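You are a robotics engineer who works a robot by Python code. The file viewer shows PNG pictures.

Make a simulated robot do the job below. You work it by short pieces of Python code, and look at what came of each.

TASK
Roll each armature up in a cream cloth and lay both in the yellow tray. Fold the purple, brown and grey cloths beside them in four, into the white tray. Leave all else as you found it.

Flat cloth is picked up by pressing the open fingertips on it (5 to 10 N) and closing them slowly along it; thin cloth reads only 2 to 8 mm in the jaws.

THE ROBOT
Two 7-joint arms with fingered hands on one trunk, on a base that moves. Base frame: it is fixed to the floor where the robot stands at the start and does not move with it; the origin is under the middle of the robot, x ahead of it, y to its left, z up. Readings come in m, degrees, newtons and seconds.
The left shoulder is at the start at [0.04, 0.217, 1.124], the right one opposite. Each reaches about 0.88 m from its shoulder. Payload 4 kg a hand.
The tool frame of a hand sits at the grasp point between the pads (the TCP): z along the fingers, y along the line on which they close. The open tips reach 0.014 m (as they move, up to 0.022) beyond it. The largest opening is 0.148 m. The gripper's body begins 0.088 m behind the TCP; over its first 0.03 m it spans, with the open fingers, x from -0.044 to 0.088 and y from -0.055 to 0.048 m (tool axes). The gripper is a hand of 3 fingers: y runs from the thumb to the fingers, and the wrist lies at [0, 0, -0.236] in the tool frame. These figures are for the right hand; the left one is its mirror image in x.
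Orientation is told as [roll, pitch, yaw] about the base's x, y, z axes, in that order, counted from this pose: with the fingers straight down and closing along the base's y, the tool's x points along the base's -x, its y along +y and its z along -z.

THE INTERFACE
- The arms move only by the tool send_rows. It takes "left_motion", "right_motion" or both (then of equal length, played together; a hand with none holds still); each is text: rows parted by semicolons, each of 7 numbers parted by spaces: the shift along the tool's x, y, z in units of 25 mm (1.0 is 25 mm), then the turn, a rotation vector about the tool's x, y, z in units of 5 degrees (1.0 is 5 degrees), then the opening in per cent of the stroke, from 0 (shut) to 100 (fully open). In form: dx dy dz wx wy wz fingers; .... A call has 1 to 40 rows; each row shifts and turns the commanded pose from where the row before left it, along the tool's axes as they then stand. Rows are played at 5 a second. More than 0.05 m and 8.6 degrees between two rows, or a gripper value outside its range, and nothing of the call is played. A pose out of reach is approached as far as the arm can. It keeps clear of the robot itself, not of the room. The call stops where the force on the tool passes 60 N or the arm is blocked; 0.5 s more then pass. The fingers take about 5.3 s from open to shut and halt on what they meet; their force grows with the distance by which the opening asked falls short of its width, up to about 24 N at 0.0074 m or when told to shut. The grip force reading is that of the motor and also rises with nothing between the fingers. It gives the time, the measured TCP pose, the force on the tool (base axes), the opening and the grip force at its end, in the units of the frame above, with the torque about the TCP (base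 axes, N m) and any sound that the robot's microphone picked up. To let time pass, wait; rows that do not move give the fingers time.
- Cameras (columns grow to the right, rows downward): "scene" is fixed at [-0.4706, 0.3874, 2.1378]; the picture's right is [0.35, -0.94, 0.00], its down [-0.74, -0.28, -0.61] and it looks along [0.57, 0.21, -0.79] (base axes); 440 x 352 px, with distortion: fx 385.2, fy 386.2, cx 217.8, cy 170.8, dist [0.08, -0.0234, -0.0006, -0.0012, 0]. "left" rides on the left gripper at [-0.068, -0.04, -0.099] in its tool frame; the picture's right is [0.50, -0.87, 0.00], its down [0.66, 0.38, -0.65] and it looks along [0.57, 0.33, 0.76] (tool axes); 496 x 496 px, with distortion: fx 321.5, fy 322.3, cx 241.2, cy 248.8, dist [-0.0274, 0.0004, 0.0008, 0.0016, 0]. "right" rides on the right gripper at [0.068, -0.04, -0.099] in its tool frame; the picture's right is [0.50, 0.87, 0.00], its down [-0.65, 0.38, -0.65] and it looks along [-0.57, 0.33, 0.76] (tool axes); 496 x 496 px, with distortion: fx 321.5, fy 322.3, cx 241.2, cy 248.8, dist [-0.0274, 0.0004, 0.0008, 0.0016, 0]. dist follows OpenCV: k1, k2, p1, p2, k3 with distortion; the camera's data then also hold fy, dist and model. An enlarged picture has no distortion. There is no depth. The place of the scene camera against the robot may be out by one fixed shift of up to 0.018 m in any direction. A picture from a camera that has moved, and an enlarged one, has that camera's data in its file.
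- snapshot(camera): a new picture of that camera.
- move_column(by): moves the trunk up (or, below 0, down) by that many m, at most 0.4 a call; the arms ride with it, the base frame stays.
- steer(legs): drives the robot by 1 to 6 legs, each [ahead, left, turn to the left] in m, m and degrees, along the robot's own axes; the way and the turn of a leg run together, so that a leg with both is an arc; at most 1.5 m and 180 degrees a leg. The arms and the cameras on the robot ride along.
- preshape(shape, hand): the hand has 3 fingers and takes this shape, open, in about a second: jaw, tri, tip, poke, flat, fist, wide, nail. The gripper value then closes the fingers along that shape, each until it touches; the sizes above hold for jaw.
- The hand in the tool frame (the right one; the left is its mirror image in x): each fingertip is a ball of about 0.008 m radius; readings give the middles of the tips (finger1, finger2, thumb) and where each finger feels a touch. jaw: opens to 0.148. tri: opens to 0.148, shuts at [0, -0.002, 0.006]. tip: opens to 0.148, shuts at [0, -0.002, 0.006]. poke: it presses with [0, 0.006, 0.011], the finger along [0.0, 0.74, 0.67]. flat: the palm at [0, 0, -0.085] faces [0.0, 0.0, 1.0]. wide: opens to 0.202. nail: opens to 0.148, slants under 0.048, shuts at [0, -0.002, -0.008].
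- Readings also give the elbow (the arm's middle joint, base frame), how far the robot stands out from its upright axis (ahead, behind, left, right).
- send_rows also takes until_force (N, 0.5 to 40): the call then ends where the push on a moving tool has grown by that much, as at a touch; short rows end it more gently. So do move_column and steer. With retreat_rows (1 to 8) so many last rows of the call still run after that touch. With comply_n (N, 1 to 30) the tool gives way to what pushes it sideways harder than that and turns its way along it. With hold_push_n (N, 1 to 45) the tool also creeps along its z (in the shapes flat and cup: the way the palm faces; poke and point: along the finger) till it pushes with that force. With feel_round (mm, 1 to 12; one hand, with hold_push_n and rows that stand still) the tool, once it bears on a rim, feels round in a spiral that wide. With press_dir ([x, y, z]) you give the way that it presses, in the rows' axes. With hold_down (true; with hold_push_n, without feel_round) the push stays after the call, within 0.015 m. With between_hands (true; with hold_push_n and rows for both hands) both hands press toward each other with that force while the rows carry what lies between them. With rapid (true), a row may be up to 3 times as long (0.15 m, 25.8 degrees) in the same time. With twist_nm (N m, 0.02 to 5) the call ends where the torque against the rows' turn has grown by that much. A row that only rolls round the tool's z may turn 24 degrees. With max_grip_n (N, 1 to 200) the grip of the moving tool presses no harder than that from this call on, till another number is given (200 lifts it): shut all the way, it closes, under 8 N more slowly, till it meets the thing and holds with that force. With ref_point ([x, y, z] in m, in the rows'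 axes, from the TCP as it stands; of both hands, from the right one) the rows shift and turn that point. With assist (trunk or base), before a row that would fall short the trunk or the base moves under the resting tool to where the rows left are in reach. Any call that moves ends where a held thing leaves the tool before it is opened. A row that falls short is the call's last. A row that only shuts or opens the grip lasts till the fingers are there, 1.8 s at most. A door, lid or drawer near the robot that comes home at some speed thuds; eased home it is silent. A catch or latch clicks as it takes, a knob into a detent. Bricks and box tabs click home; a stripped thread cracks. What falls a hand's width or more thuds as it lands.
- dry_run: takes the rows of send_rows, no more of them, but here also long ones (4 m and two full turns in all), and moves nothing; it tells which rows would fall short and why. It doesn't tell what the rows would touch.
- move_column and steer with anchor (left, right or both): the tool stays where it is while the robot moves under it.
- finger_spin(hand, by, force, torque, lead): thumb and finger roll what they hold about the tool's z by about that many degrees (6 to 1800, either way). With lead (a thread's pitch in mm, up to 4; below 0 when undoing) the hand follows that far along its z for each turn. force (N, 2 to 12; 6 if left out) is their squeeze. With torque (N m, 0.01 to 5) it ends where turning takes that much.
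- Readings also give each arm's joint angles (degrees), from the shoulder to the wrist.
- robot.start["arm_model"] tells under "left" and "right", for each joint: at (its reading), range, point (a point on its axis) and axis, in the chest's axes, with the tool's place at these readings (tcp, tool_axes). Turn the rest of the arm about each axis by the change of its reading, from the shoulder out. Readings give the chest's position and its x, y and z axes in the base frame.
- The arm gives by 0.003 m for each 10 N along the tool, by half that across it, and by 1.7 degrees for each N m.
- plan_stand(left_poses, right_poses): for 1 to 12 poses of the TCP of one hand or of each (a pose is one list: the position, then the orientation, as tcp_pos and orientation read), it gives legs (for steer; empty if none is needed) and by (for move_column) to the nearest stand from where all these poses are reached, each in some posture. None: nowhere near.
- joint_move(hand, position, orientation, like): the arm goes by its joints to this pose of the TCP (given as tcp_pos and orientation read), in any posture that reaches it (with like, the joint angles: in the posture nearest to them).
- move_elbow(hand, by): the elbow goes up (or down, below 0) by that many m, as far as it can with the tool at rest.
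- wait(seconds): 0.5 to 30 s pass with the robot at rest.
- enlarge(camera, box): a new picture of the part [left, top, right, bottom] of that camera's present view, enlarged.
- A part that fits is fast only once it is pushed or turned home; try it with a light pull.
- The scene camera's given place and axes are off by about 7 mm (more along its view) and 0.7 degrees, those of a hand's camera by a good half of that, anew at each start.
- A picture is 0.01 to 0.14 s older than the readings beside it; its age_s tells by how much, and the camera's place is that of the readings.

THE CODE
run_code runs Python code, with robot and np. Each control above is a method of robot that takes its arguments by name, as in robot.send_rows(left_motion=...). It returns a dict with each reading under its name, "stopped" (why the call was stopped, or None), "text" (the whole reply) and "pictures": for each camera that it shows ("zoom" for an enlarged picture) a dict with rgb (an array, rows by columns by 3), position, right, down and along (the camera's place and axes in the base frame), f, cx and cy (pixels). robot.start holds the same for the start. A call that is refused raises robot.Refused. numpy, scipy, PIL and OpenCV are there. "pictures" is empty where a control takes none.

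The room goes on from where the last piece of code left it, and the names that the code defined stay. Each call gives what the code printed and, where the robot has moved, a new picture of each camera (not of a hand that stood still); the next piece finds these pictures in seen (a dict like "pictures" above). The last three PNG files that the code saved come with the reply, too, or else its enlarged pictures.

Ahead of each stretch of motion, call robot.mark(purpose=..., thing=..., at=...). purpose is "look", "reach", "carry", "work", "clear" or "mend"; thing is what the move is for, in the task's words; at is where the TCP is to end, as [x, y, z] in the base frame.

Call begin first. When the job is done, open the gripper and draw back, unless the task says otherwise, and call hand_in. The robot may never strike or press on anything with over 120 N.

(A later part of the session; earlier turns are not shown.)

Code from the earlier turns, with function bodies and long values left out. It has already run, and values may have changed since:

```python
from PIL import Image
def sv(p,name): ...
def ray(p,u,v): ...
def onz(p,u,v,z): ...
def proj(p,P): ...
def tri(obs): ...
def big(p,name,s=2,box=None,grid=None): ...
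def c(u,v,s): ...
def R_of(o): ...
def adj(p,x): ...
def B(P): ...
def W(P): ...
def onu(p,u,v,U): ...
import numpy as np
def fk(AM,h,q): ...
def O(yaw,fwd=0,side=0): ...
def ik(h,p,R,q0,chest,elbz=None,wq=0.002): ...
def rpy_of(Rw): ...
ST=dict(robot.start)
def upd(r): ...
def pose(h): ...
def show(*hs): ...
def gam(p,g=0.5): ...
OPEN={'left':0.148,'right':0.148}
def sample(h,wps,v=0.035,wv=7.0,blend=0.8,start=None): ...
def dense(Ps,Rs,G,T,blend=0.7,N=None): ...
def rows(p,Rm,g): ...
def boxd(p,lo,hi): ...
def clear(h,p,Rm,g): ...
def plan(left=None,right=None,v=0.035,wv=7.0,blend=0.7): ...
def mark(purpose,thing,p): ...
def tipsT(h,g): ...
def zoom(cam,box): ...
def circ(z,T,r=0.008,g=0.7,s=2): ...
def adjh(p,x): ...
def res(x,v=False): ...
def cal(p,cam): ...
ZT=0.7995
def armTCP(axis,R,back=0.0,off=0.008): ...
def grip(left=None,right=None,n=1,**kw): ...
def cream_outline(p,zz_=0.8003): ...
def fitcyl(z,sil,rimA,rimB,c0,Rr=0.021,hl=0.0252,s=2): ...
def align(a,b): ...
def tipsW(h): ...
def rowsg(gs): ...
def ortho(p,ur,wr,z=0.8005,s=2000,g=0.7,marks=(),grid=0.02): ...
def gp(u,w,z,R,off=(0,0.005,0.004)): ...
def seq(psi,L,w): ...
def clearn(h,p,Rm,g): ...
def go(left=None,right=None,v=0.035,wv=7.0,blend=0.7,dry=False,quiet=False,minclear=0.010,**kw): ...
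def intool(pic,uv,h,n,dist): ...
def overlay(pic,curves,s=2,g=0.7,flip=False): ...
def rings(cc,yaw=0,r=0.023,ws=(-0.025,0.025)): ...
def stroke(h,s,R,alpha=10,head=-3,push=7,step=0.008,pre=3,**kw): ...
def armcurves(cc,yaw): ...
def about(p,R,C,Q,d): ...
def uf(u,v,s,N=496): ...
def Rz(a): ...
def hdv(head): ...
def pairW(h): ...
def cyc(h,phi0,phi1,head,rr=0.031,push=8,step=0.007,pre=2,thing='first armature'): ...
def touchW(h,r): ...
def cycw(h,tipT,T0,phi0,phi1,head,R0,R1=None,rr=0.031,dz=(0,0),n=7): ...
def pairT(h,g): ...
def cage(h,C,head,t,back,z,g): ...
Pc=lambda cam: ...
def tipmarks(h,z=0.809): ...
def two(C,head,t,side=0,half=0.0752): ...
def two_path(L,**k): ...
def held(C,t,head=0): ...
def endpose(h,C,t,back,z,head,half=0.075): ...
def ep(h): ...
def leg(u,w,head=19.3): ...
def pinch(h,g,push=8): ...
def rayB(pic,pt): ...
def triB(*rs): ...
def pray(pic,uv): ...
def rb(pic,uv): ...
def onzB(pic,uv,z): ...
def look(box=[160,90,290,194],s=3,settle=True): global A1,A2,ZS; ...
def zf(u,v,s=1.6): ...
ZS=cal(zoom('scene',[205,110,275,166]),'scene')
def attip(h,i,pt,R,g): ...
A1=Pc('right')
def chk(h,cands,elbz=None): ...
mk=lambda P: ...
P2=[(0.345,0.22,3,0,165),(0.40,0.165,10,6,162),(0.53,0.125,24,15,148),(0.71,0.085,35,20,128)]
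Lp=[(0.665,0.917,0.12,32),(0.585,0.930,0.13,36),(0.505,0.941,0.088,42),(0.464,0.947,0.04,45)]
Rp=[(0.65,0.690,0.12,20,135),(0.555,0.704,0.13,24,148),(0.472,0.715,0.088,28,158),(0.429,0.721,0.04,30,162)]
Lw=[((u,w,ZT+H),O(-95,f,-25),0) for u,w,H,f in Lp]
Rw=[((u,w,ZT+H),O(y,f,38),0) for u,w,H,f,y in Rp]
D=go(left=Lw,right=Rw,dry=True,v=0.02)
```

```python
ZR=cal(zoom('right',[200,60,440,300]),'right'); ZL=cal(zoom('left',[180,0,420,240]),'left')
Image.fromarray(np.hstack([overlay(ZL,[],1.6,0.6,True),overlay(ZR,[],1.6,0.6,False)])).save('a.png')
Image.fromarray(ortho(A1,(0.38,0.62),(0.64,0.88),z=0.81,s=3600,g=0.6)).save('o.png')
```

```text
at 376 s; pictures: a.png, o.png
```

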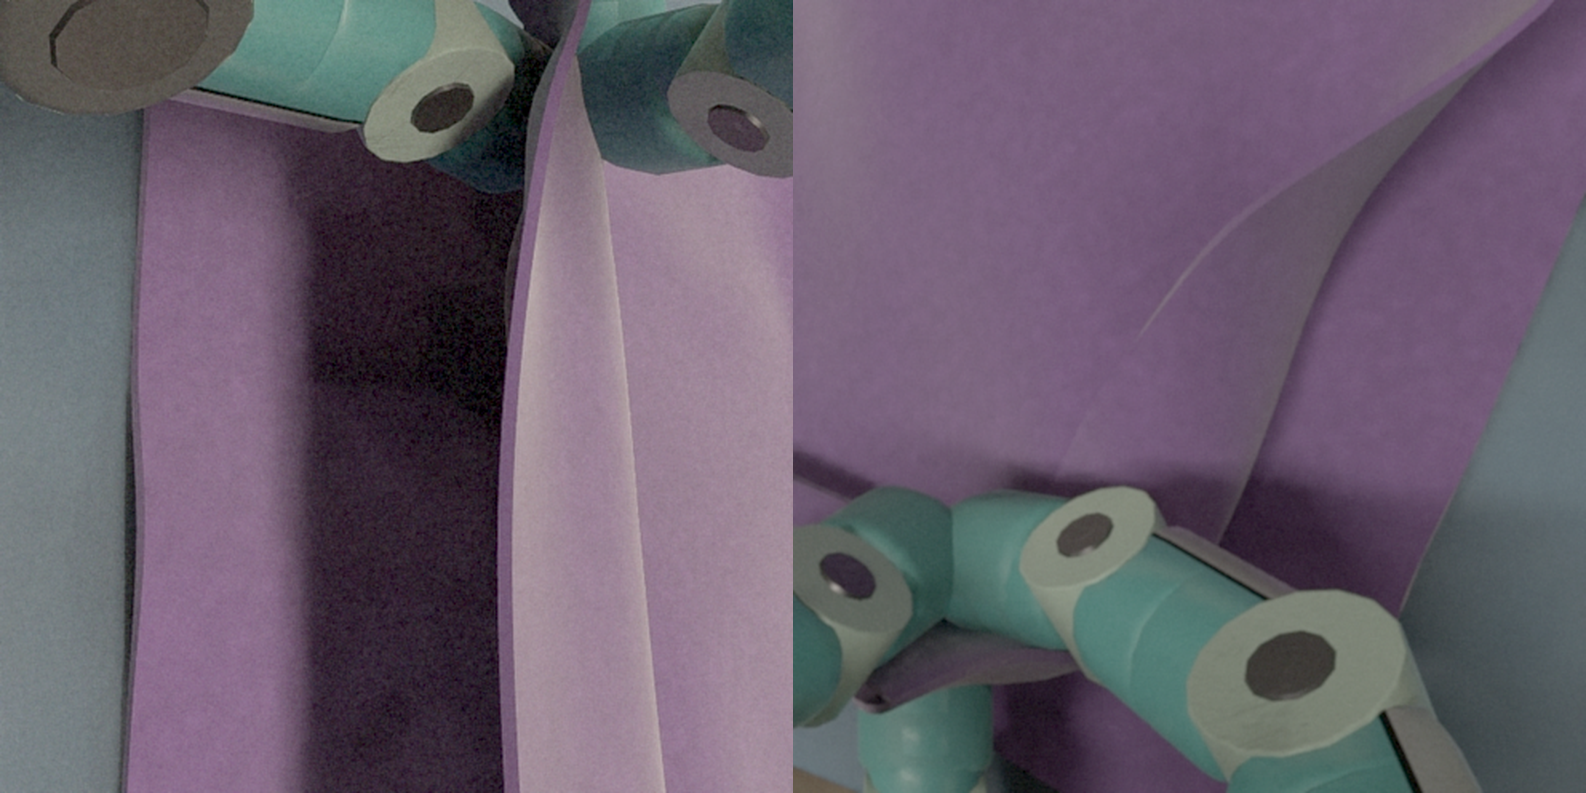

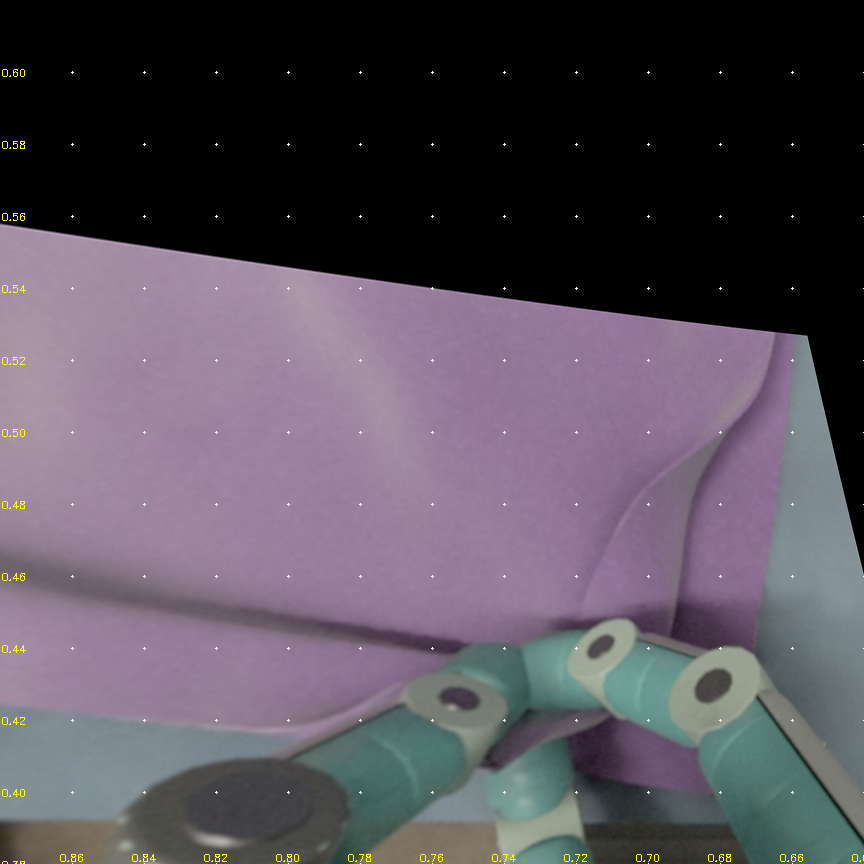

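```python
RL=O(-95,42,-25); RR=O(162,28,38)
Lw=[((0.471,0.946,ZT+0.028),RL,0)]
Rw=[((0.441,0.719,ZT+0.030),RR,0)]
mark('work','purple cloth',Lw[-1][0])
r=go(left=Lw,right=Rw,v=0.008)
Lw=[((0.471,0.947,ZT+0.028),RL,0.03,4),((0.458,0.982,ZT+0.032),RL,0.034,3),((0.43,0.99,ZT+0.10),O(-96,20,-15),0.06,4)]
Rw=[((0.441,0.716,ZT+0.030),RR,0.03,4),((0.436,0.665,ZT+0.031),RR,0.036,3),((0.46,0.65,ZT+0.10),O(140,15,25),0.06,4)]
mark('clear','purple cloth',Lw[-1][0])
r=go(left=Lw,right=Rw,v=0.02,blend=0.5); show()
look([90,150,220,254],settle=False)
Image.fromarray(ortho(ZS,(0.36,0.70),(0.62,1.02),z=0.804,s=2600,g=0.6)).save('z.png')
```

```text
left 5 rows shelf 0.277 body-table 0.050 tips-table 0.011
right 5 rows shelf 0.238 body-table 0.055 tips-table 0.014
left 13 rows shelf 0.225 body-table 0.051 tips-table 0.002
right 13 rows shelf 0.164 body-table 0.055 tips-table 0.006
t 380.3 stopped None base [0.0371 0.793 ] 19.3 chest z 1.1524
left [0.4299 0.9897 0.8994] rpy [ 21.4 -12.7 -95.7] F [1.1 0.6 0.8] w 0.0576 g 0.1 q [ 82.  61. -90. 143.  88. -85. 106.] elb [0.27 1.32 1.13]
right [0.4602 0.6496 0.8996] rpy [-28.3  -5.5 137.9] F [-0.4 -0.5 -0.9] w 0.0591 g 0.0 q [  53.   50.  -53.  133.  101.  -99. -124.] elb [0.29 0.31 1.02]
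at 380 s; pictures: scene, right, left, a.png, z.png
```

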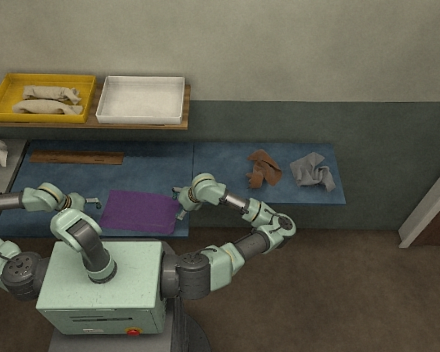

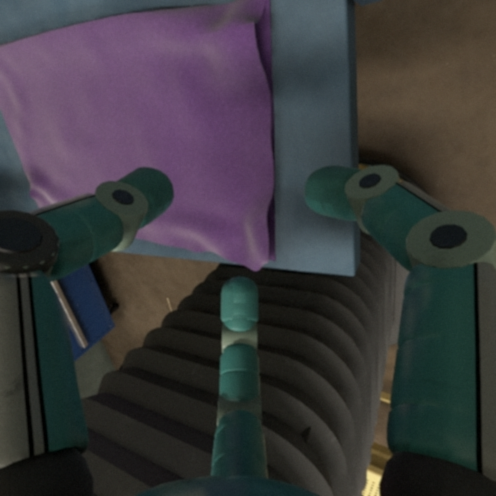

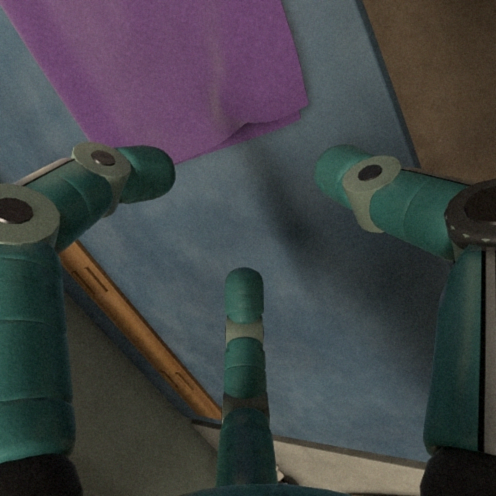

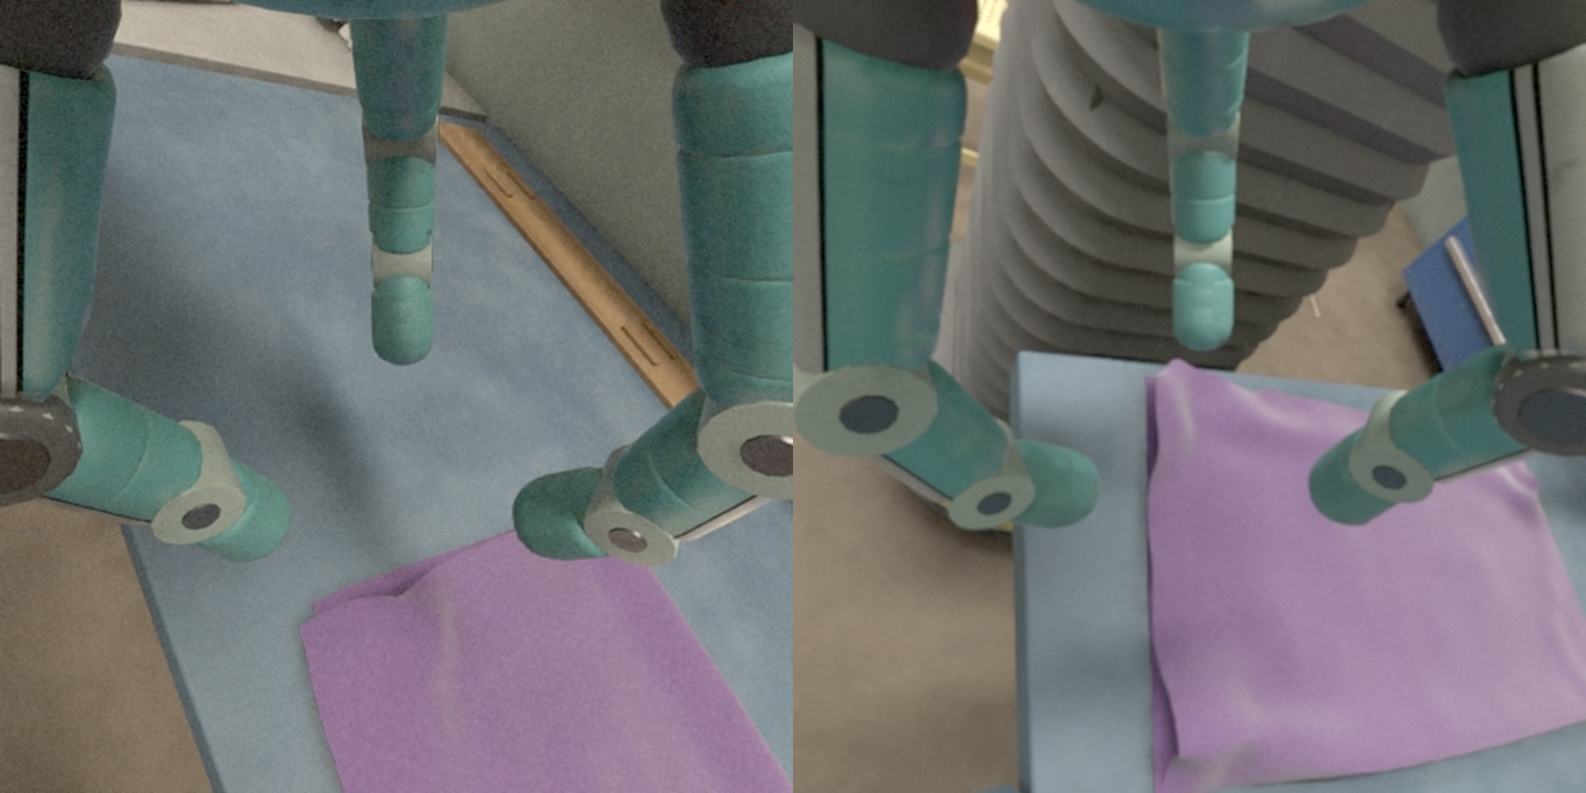

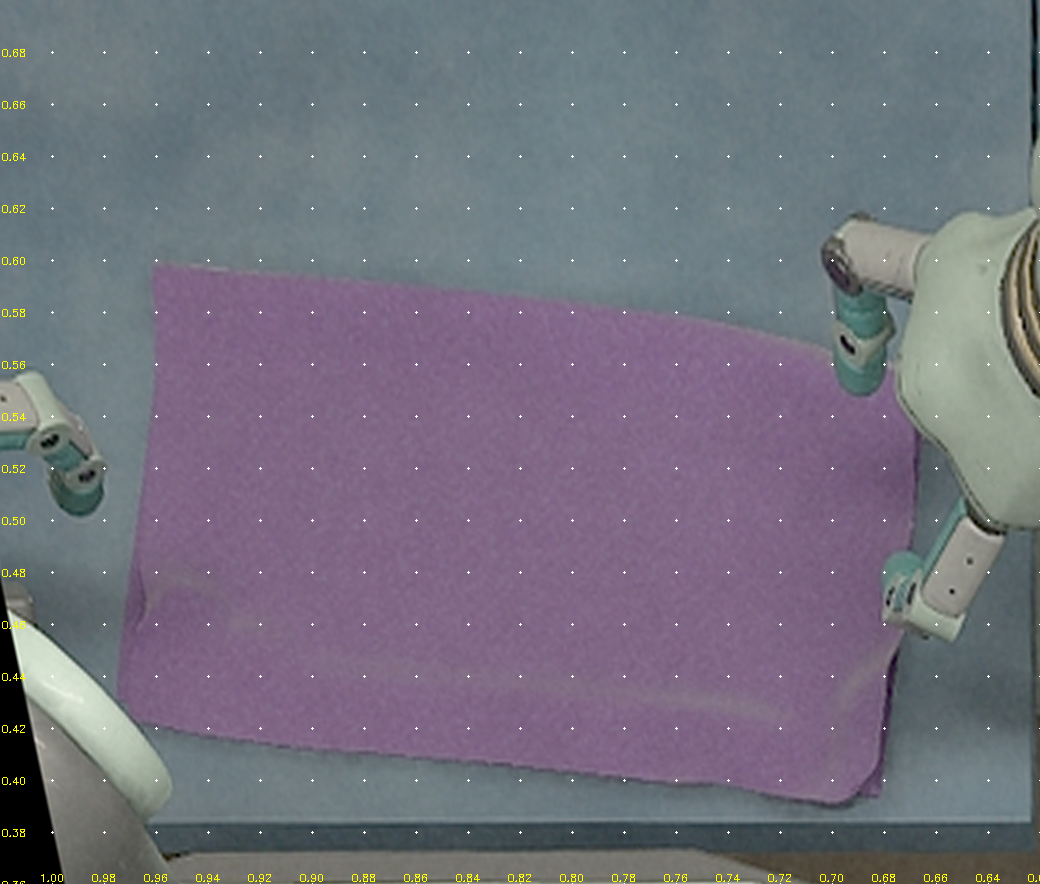

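```python
ang=-6; e1=hdv(ang); e2=hdv(ang+90)
pn=np.array([0.4065,0.828,ZT+0.019]); pf=np.array([0.584,0.812,ZT+0.019])
RN=O(ang-90); RF=O(ang+90)
Lw=[(pn+[0,0.02,0.06],RN,0.06),(pn,RN,0.06,4)]
Rw=[(pf+[-0.03,-0.03,0.055],O(ang+92,4,3),0.06),(pf,RF,0.06,4)]
D=go(left=Lw,right=Rw,dry=True,v=0.03)
chk('left',[x[:2] for x in Lw]); chk('right',[x[:2] for x in Rw])
```

```text
left 15 rows shelf 0.183 body-table 0.079 tips-table 0.005
right 15 rows shelf 0.036 body-table 0.079 tips-table 0.005
every row is in reach
left fingertips at the last pose, as now bent (base frame): [[0.135, 0.889, 0.812], [0.121, 0.952, 0.812], [0.073, 0.907, 0.812]]
right fingertips at the last pose, as now bent (base frame): [[0.272, 0.925, 0.812], [0.257, 0.988, 0.812], [0.32, 0.969, 0.813]]
left [0.406 0.848 0.879] q [  93.   23. -102.  122.  115.  -95.  122.] err 0.000 elb [0.42 1.12 1.17]
left [0.406 0.828 0.818] q [  85.   19. -104.  118.  106.  -93.  122.] err 0.000 elb [0.43 1.1  1.12]
right [0.554 0.782 0.874] q [  78.   15.  -80.   89.  112. -113.  -66.] err 0.000 elb [0.43 0.51 1.08]
right [0.584 0.812 0.818] q [  74.    4.  -80.   68.  108. -112.  -75.] err 0.000 elb [0.43 0.58 1.06]
at 380 s; pictures: scene
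```

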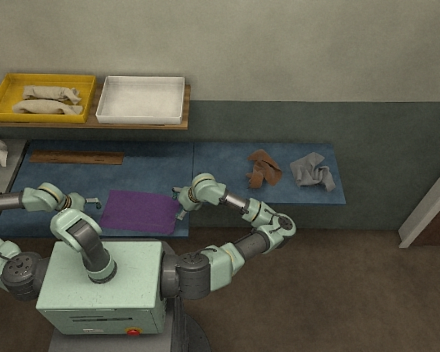

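```python
mark('reach','purple cloth',pn)
r=go(left=Lw,right=Rw,v=0.03); show(); print(tipsW('left'),tipsW('right'))
look([90,150,220,254],settle=False)
```

```text
left 15 rows shelf 0.183 body-table 0.079 tips-table 0.005
right 15 rows shelf 0.036 body-table 0.079 tips-table 0.005
t 384.2 stopped None base [0.0371 0.793 ] 19.3 chest z 1.1533
left [0.4065 0.8279 0.8186] rpy [  0.1   0.  -96.2] F [-0.2  0.2  1. ] w 0.058 g 0.0 q [  85.   19. -104.  119.  106.  -95.  124.] elb [0.43 1.1  1.12]
right [0.5848 0.8132 0.8178] rpy [-0.2  0.1 84.2] F [-0.1 -1.   0.3] w 0.0591 g 0.1 q [  72.    4.  -77.   70.  107. -115.  -73.] elb [0.43 0.58 1.05]
[[0.421  0.7945 0.8131]
 [0.4291 0.859  0.813 ]
 [0.3686 0.8327 0.8129]] [[0.5631 0.7839 0.812 ]
 [0.5687 0.8472 0.8119]
 [0.6233 0.8092 0.8118]]
at 384 s; pictures: scene, right, left, a.png, z.png
```

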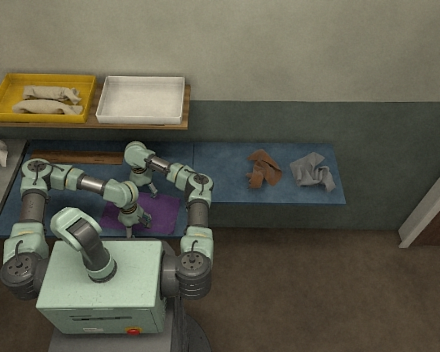

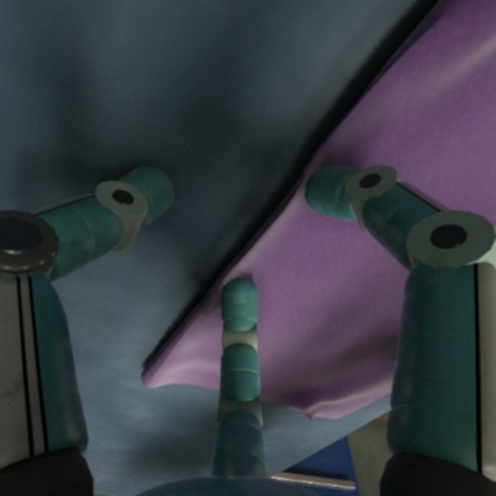

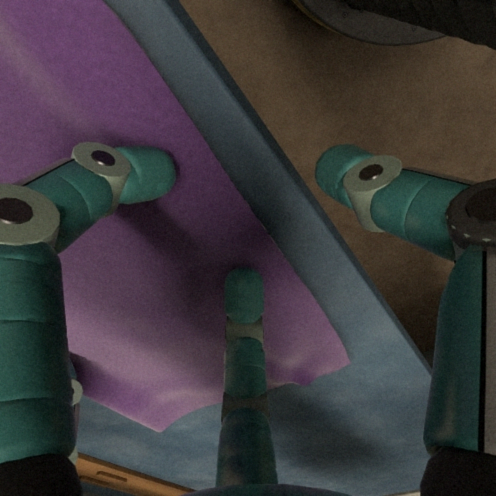

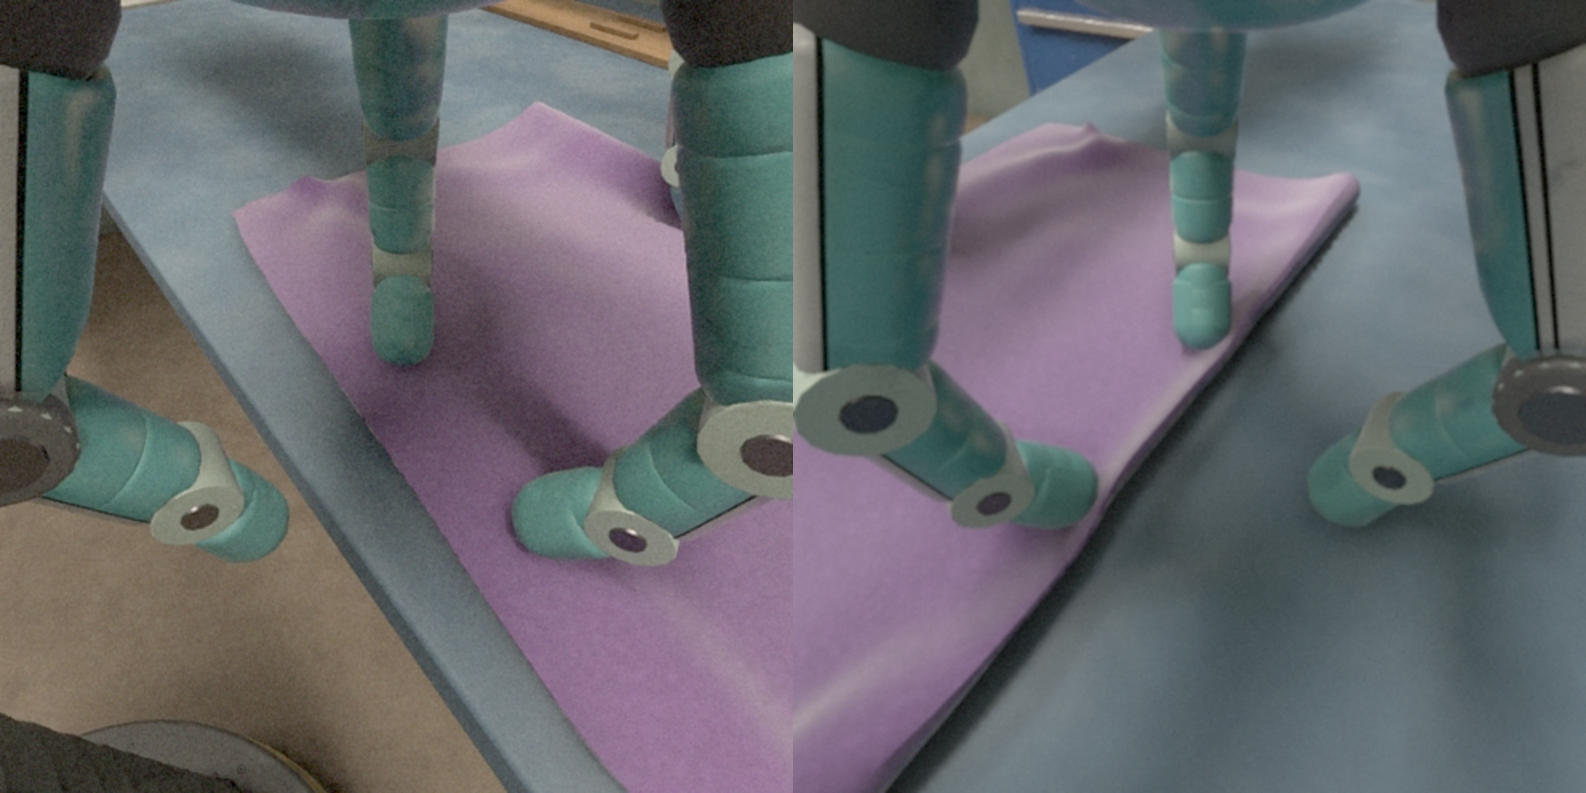

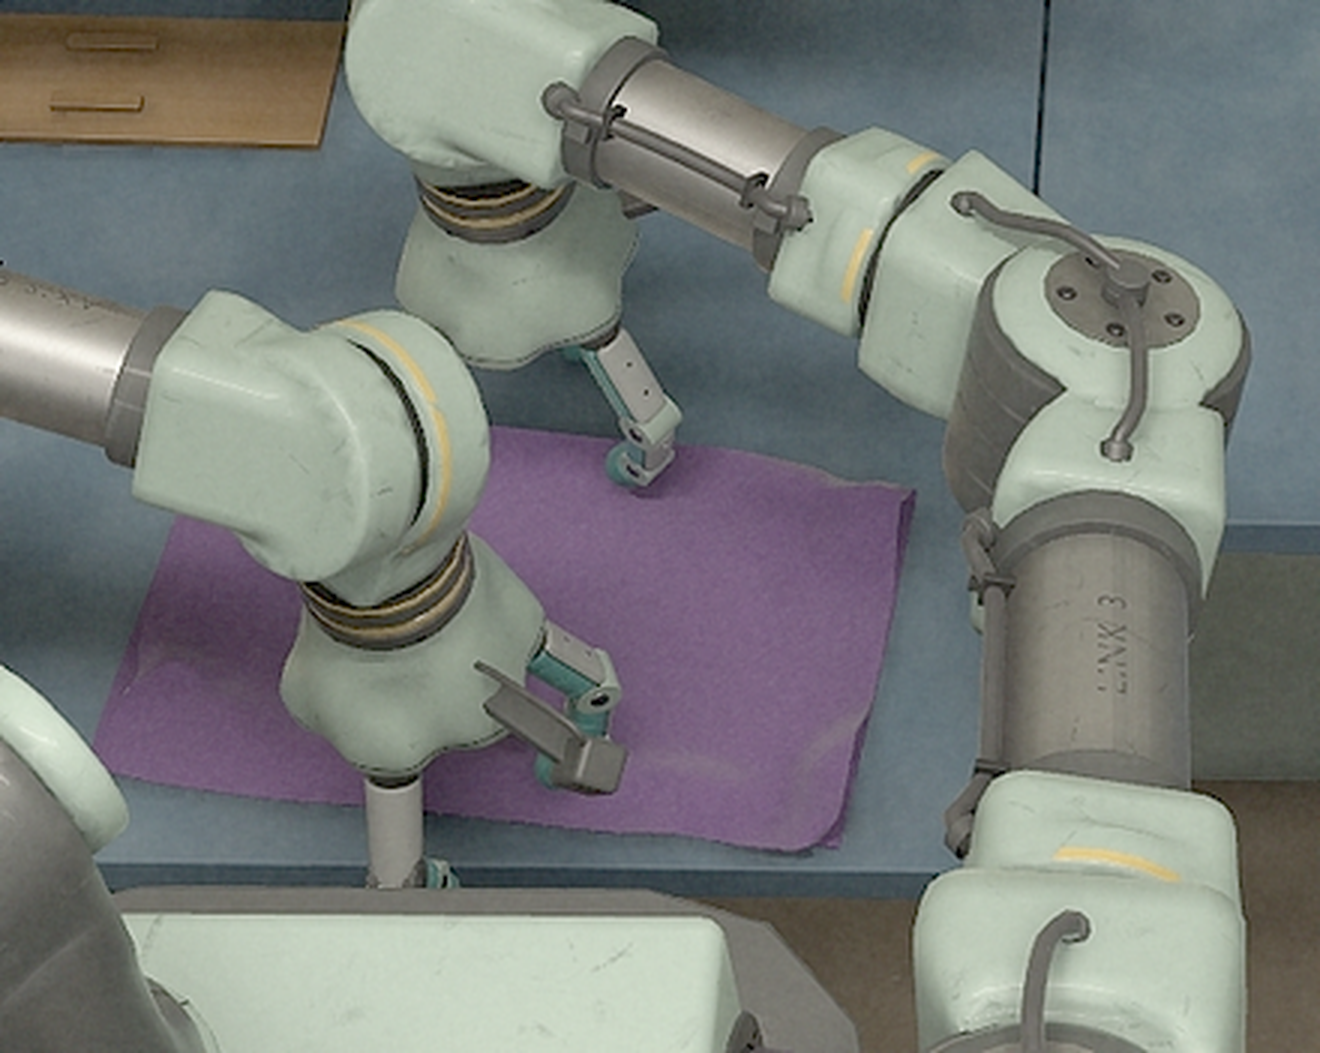

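```python
def ridge_rows(g,dy,n=10,pre=3,post=3):
    return ';'.join(['0 0 0 0 0 0 %.2f'%(g/0.148*100)]*pre+['0 %.4f 0 0 0 0 0'%(dy/0.025/n)]*n+['0 0 0 0 0 0 0']*post)
mark('work','purple cloth',pn+0.014*e1)
r=upd(robot.send_rows(left_motion=ridge_rows(0.06,0.014),right_motion=ridge_rows(0.06,0.019),hold_push_n=9)); OPEN['left']=OPEN['right']=0
show(); print(ST['left_fingertips'],ST['right_fingertips'])
look([90,150,220,254],settle=False)
```

```text
t 388.0 stopped None base [0.0371 0.793 ] 19.3 chest z 1.1534
left [0.42   0.826  0.8158] rpy [  0.2  -0.1 -96.2] F [-1.5 -0.1  8.8] w 0.0 g 24.0 q [  84.   19. -103.  116.  106.  -94.  121.] elb [0.43 1.1  1.11]
right [0.567  0.8139 0.8159] rpy [-0.5  0.1 84.2] F [ 1.4 -2.   9.6] w 0.0 g 23.5 q [  72.    6.  -79.   75.  108. -115.  -69.] elb [0.43 0.57 1.04]
[[-0.0106, 0.0072, 0.0056], [0.0113, 0.0066, 0.0056], [-0.0002, -0.0004, 0.006]] [[0.011, 0.0064, 0.0061], [-0.0116, 0.0066, 0.006], [0.0001, -0.0037, 0.0077]]
at 388 s; pictures: scene, right, left, a.png, z.png
```

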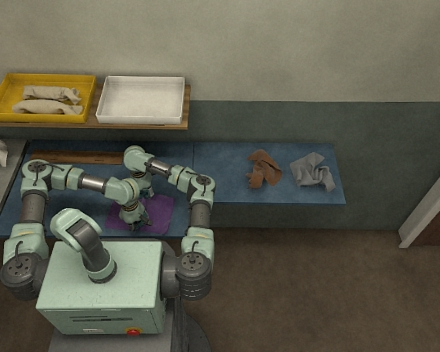

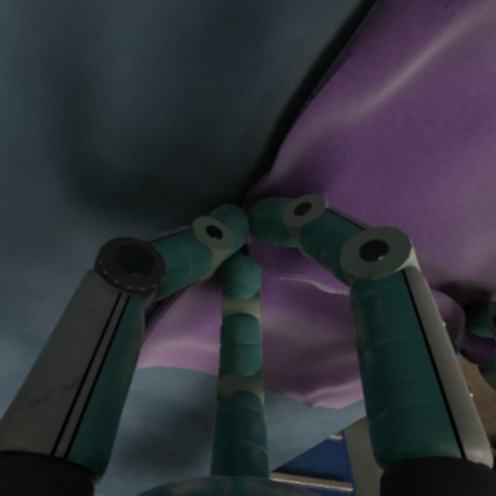

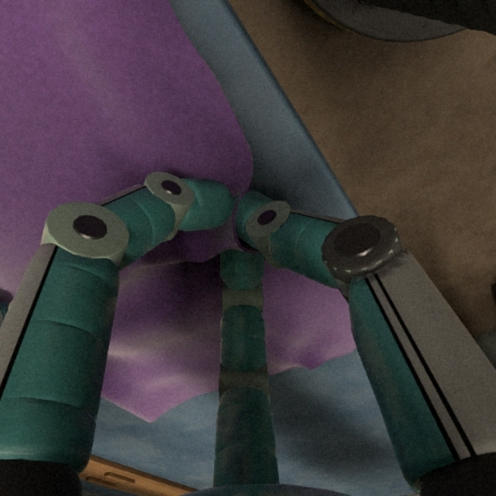

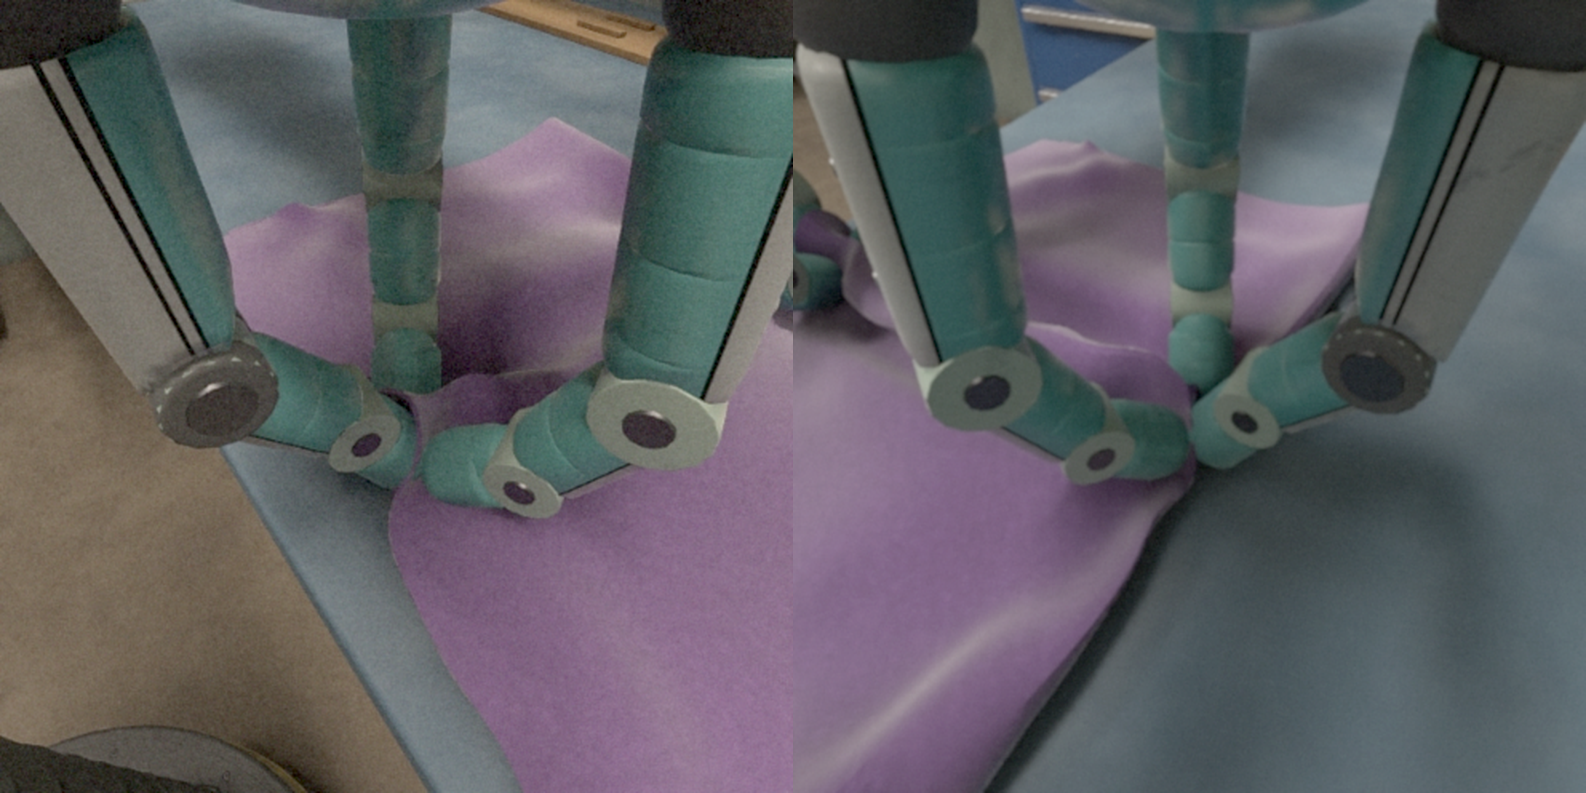

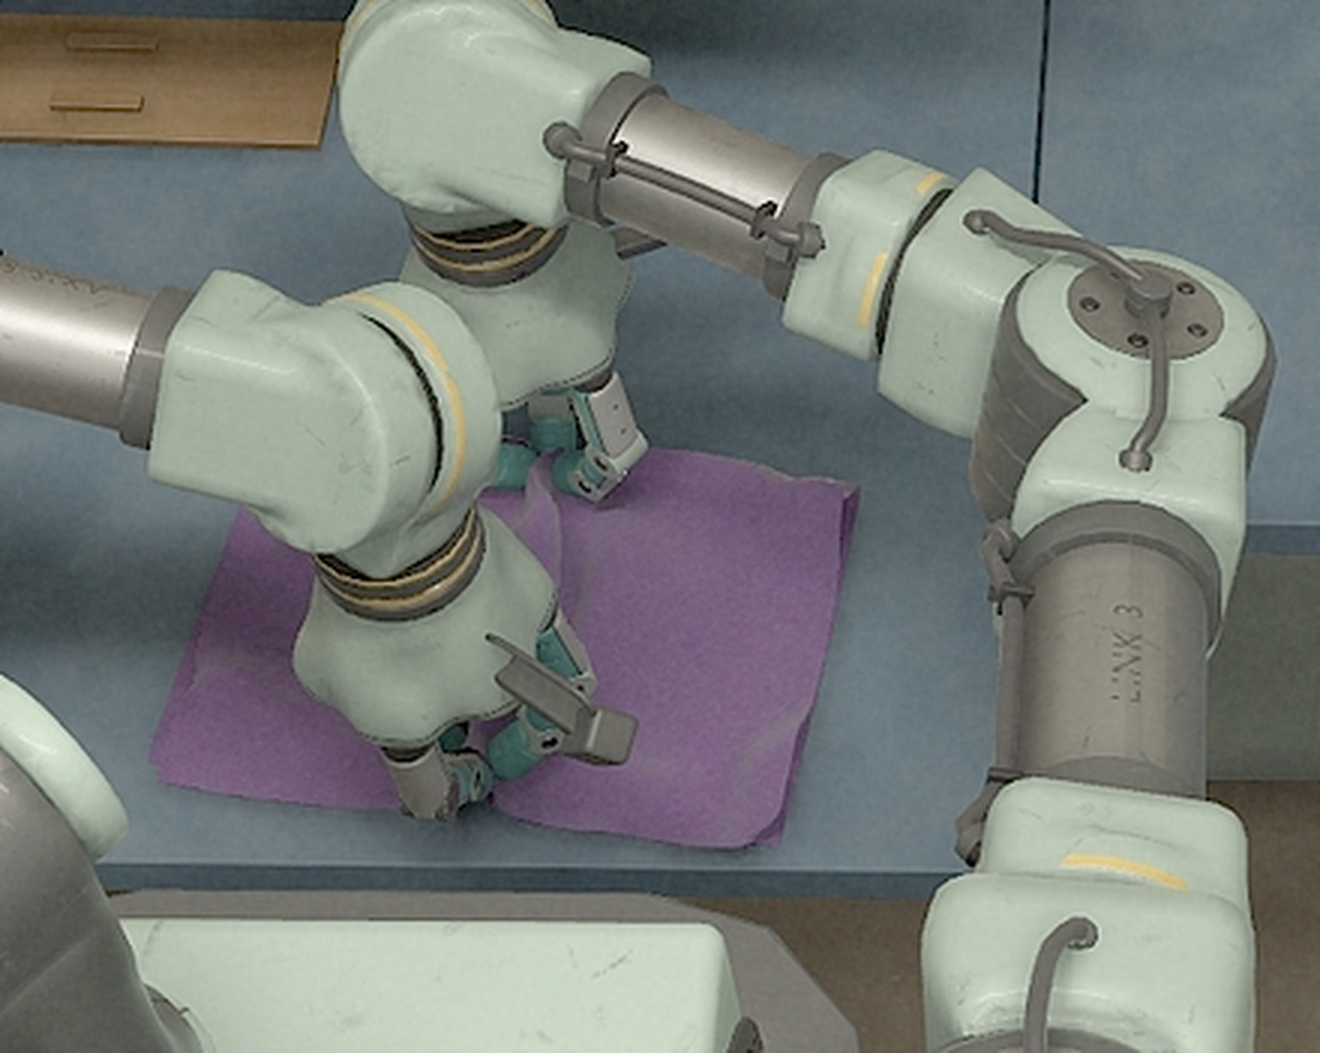

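```python
pl,Rl=pose('left'); pr,Rr=pose('right')
mark('work','purple cloth',pl+[-0.02,0,0.20])
r=go(left=[(pl+[-0.02,0.002,0.05],RN,0)],right=[(pr+[-0.018,0.002,0.05],RF,0)],v=0.015)
r=upd(robot.move_column(by=0.16)); show(); print(ST['left_fingertips'],ST['right_fingertips'])
look([90,130,220,234])
```

```text
left 6 rows shelf 0.180 body-table 0.076 tips-table 0.002
right 6 rows shelf 0.042 body-table 0.076 tips-table 0.002
t 392.7 stopped None base [0.0371 0.793 ] 19.3 chest z 1.3109
left [0.4012 0.8288 1.0228] rpy [ -0.5  -0.1 -95.7] F [-0.1 -0.6  0.5] w 0.0 g 23.6 q [  92.   19. -102.  122.  114.  -95.  126.] elb [0.43 1.1  1.32]
right [0.5486 0.8163 1.0207] rpy [ 0.3  0.1 84.1] F [ 0.5 -0.3 -0.6] w 0.0 g 24.0 q [  78.    8.  -80.   82.  117. -118.  -61.] elb [0.44 0.56 1.24]
[[-0.0106, 0.0072, 0.0056], [0.0113, 0.0066, 0.0056], [-0.0002, -0.0004, 0.006]] [[0.0098, 0.0066, 0.0048], [-0.0116, 0.0066, 0.006], [-0.0013, -0.0028, 0.0064]]
at 393 s; pictures: scene, right, left, a.png, z.png
```

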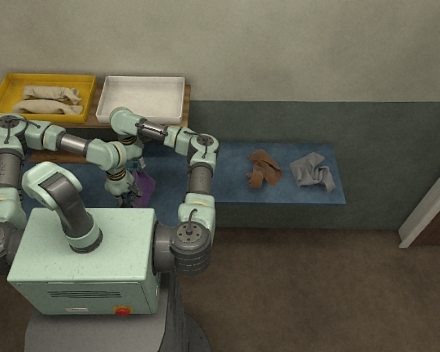

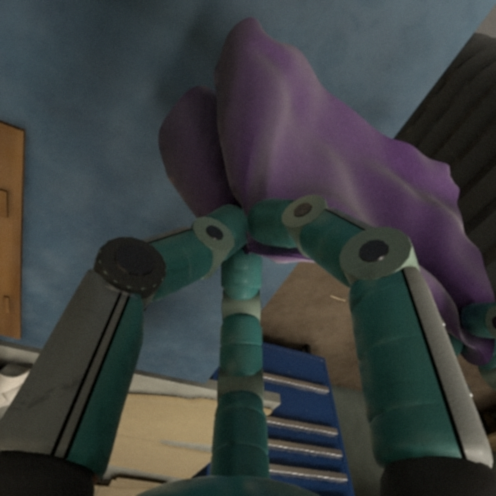

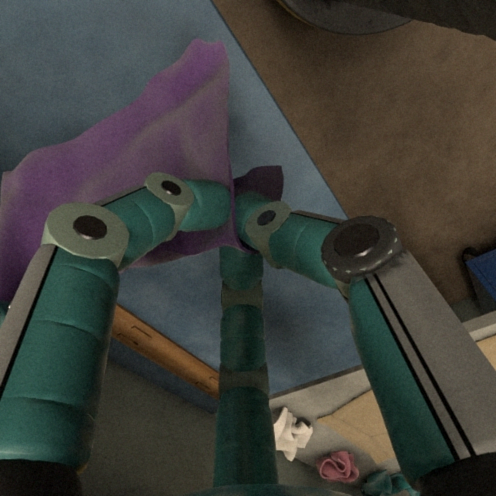

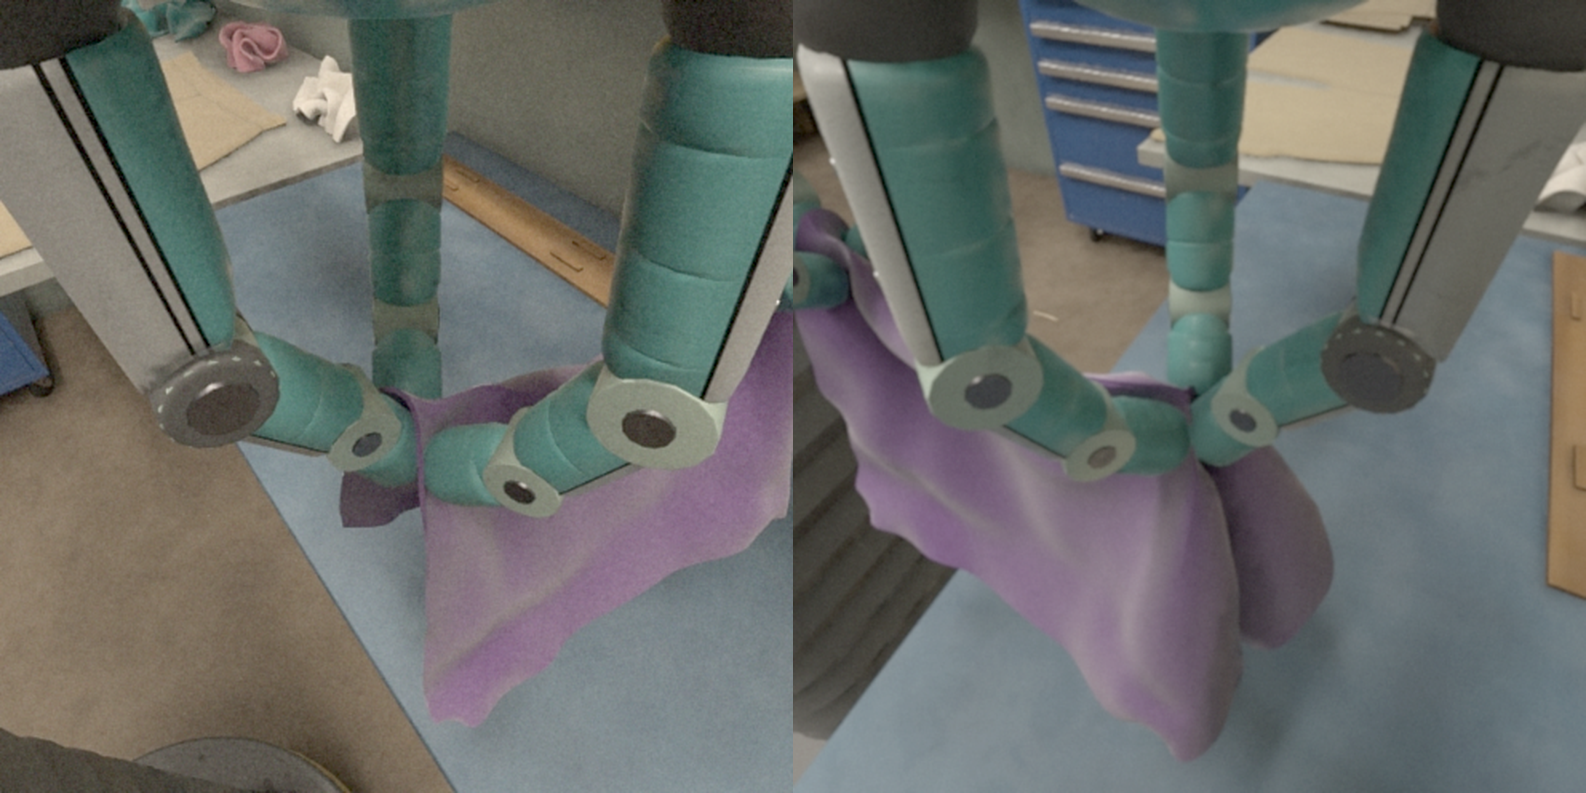

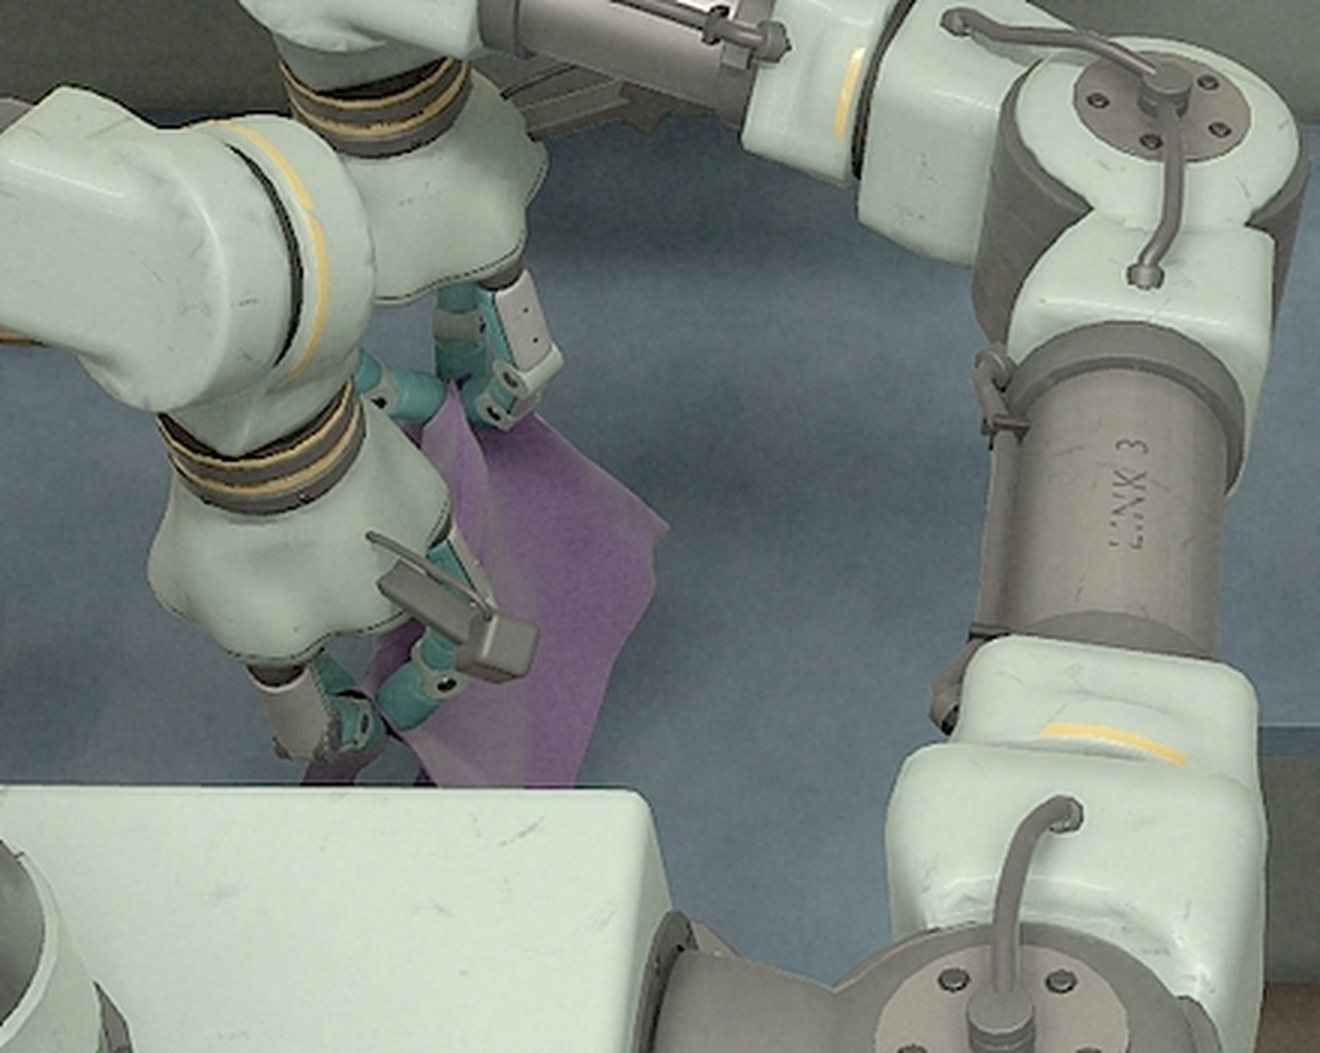

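```python
def pair(cs,d,gl=0,gr=0):
    L=[];R=[]
    for cc in cs:
        u,w,z,th,f=cc[:5]; x=np.array([u,w,z]); a=hdv(th)*d/2
        L.append((x-a,Rz(th+90)@O(-180,f),gl)+tuple(cc[5:])); R.append((x+a,Rz(th+90)@O(0,f),gr)+tuple(cc[5:]))
    return L,R
d=float(np.linalg.norm(pose('left')[0]-pose('right')[0])); print(d)
Lw,Rw=pair([(0.47,0.815,1.10,-30,0),(0.47,0.805,1.20,-60,8),(0.50,0.795,1.30,-85,25),(0.58,0.792,1.345,-90,45),(0.70,0.792,1.335,-90,55)],0.149)
D=go(left=Lw,right=Rw,dry=True,v=0.03)
chk('left',[x[:2] for x in Lw]); chk('right',[x[:2] for x in Rw])
```

```text
0.1480145263141426
left 22 rows shelf 0.150 body-table 0.283 tips-table 0.209
right 22 rows shelf 0.039 body-table 0.281 tips-table 0.207
every row is in reach
left fingertips at the last pose, as now bent (base frame): [[0.372, 1.04, 1.326], [0.384, 1.044, 1.344], [0.377, 1.049, 1.334]]
right fingertips at the last pose, as now bent (base frame): [[0.419, 0.913, 1.325], [0.43, 0.917, 1.343], [0.428, 0.906, 1.333]]
left [0.405 0.852 1.1  ] q [  98.   24.  -94.  124.  127. -103.  101.] err 0.000 elb [0.42 1.13 1.36]
left [0.433 0.87  1.2  ] q [ 108.   24.  -87.  120.  142. -117.   75.] err 0.000 elb [0.4  1.13 1.42]
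left [0.494 0.869 1.3  ] q [ 113.   24.  -77.  115.  140. -130.   52.] err 0.000 elb [0.39 1.13 1.45]
left [0.58  0.866 1.345] q [ 105.   23.  -70.  112.  117. -134.   40.] err 0.000 elb [0.41 1.13 1.41]
left [0.7   0.866 1.335] q [  96.   20.  -68.   96.   83. -115.   13.] err 0.000 elb [0.43 1.11 1.36]
right [0.535 0.778 1.1  ] q [  90.   14.  -86.   90.  129. -116.  -35.] err 0.000 elb [0.44 0.52 1.31]
right [0.507 0.74  1.2  ] q [ 106.   24.  -88.  105.  134. -108.   -4.] err 0.000 elb [0.41 0.45 1.41]
right [0.506 0.721 1.3  ] q [ 123.   27.  -91.  113.  131. -106.   25.] err 0.000 elb [0.37 0.44 1.49]
right [0.58  0.718 1.345] q [ 122.   26.  -91.  112.  110. -107.   31.] err 0.000 elb [0.37 0.44 1.49]
right [0.7   0.718 1.335] q [111.  23. -92.  96.  86. -95.  16.] err 0.000 elb [0.4  0.46 1.44]
at 394 s; pictures: scene
```

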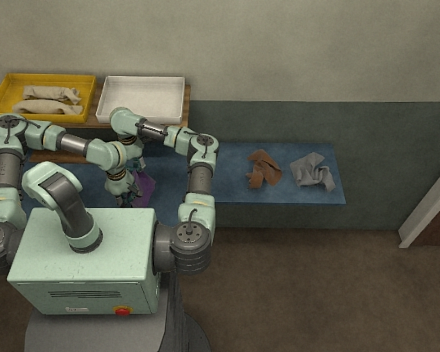

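```python
mark('carry','purple cloth',(0.70,0.792,1.335))
r=go(left=Lw,right=Rw,v=0.03); show(); print(ST['left_fingertips'],ST['right_fingertips'])
look([85,50,205,146])
```

```text
left 22 rows shelf 0.150 body-table 0.283 tips-table 0.209
right 22 rows shelf 0.039 body-table 0.281 tips-table 0.207
t 398.6 stopped None base [0.0371 0.793 ] 19.3 chest z 1.3145
left [0.698  0.8648 1.3372] rpy [ -0.8  55.2 179. ] F [2.8 1.7 0.9] w 0.0 g 23.9 q [  90.   17.  -59.   98.   82. -125.   13.] elb [0.43 1.1  1.33]
right [0.6993 0.7158 1.3367] rpy [  0.2 -55.   -0.3] F [ 0.   0.3 -2.6] w 0.0 g 23.8 q [ 109.   24.  -87.   98.   86. -100.   17.] elb [0.4  0.46 1.43]
[[-0.0106, 0.0084, 0.0051], [0.0058, 0.0081, 0.0039], [-0.0002, -0.0004, 0.006]] [[0.007, 0.0089, 0.0047], [-0.0114, 0.0056, 0.0053], [-0.0013, -0.0028, 0.0064]]
at 399 s; pictures: scene, right, left, a.png, z.png
```

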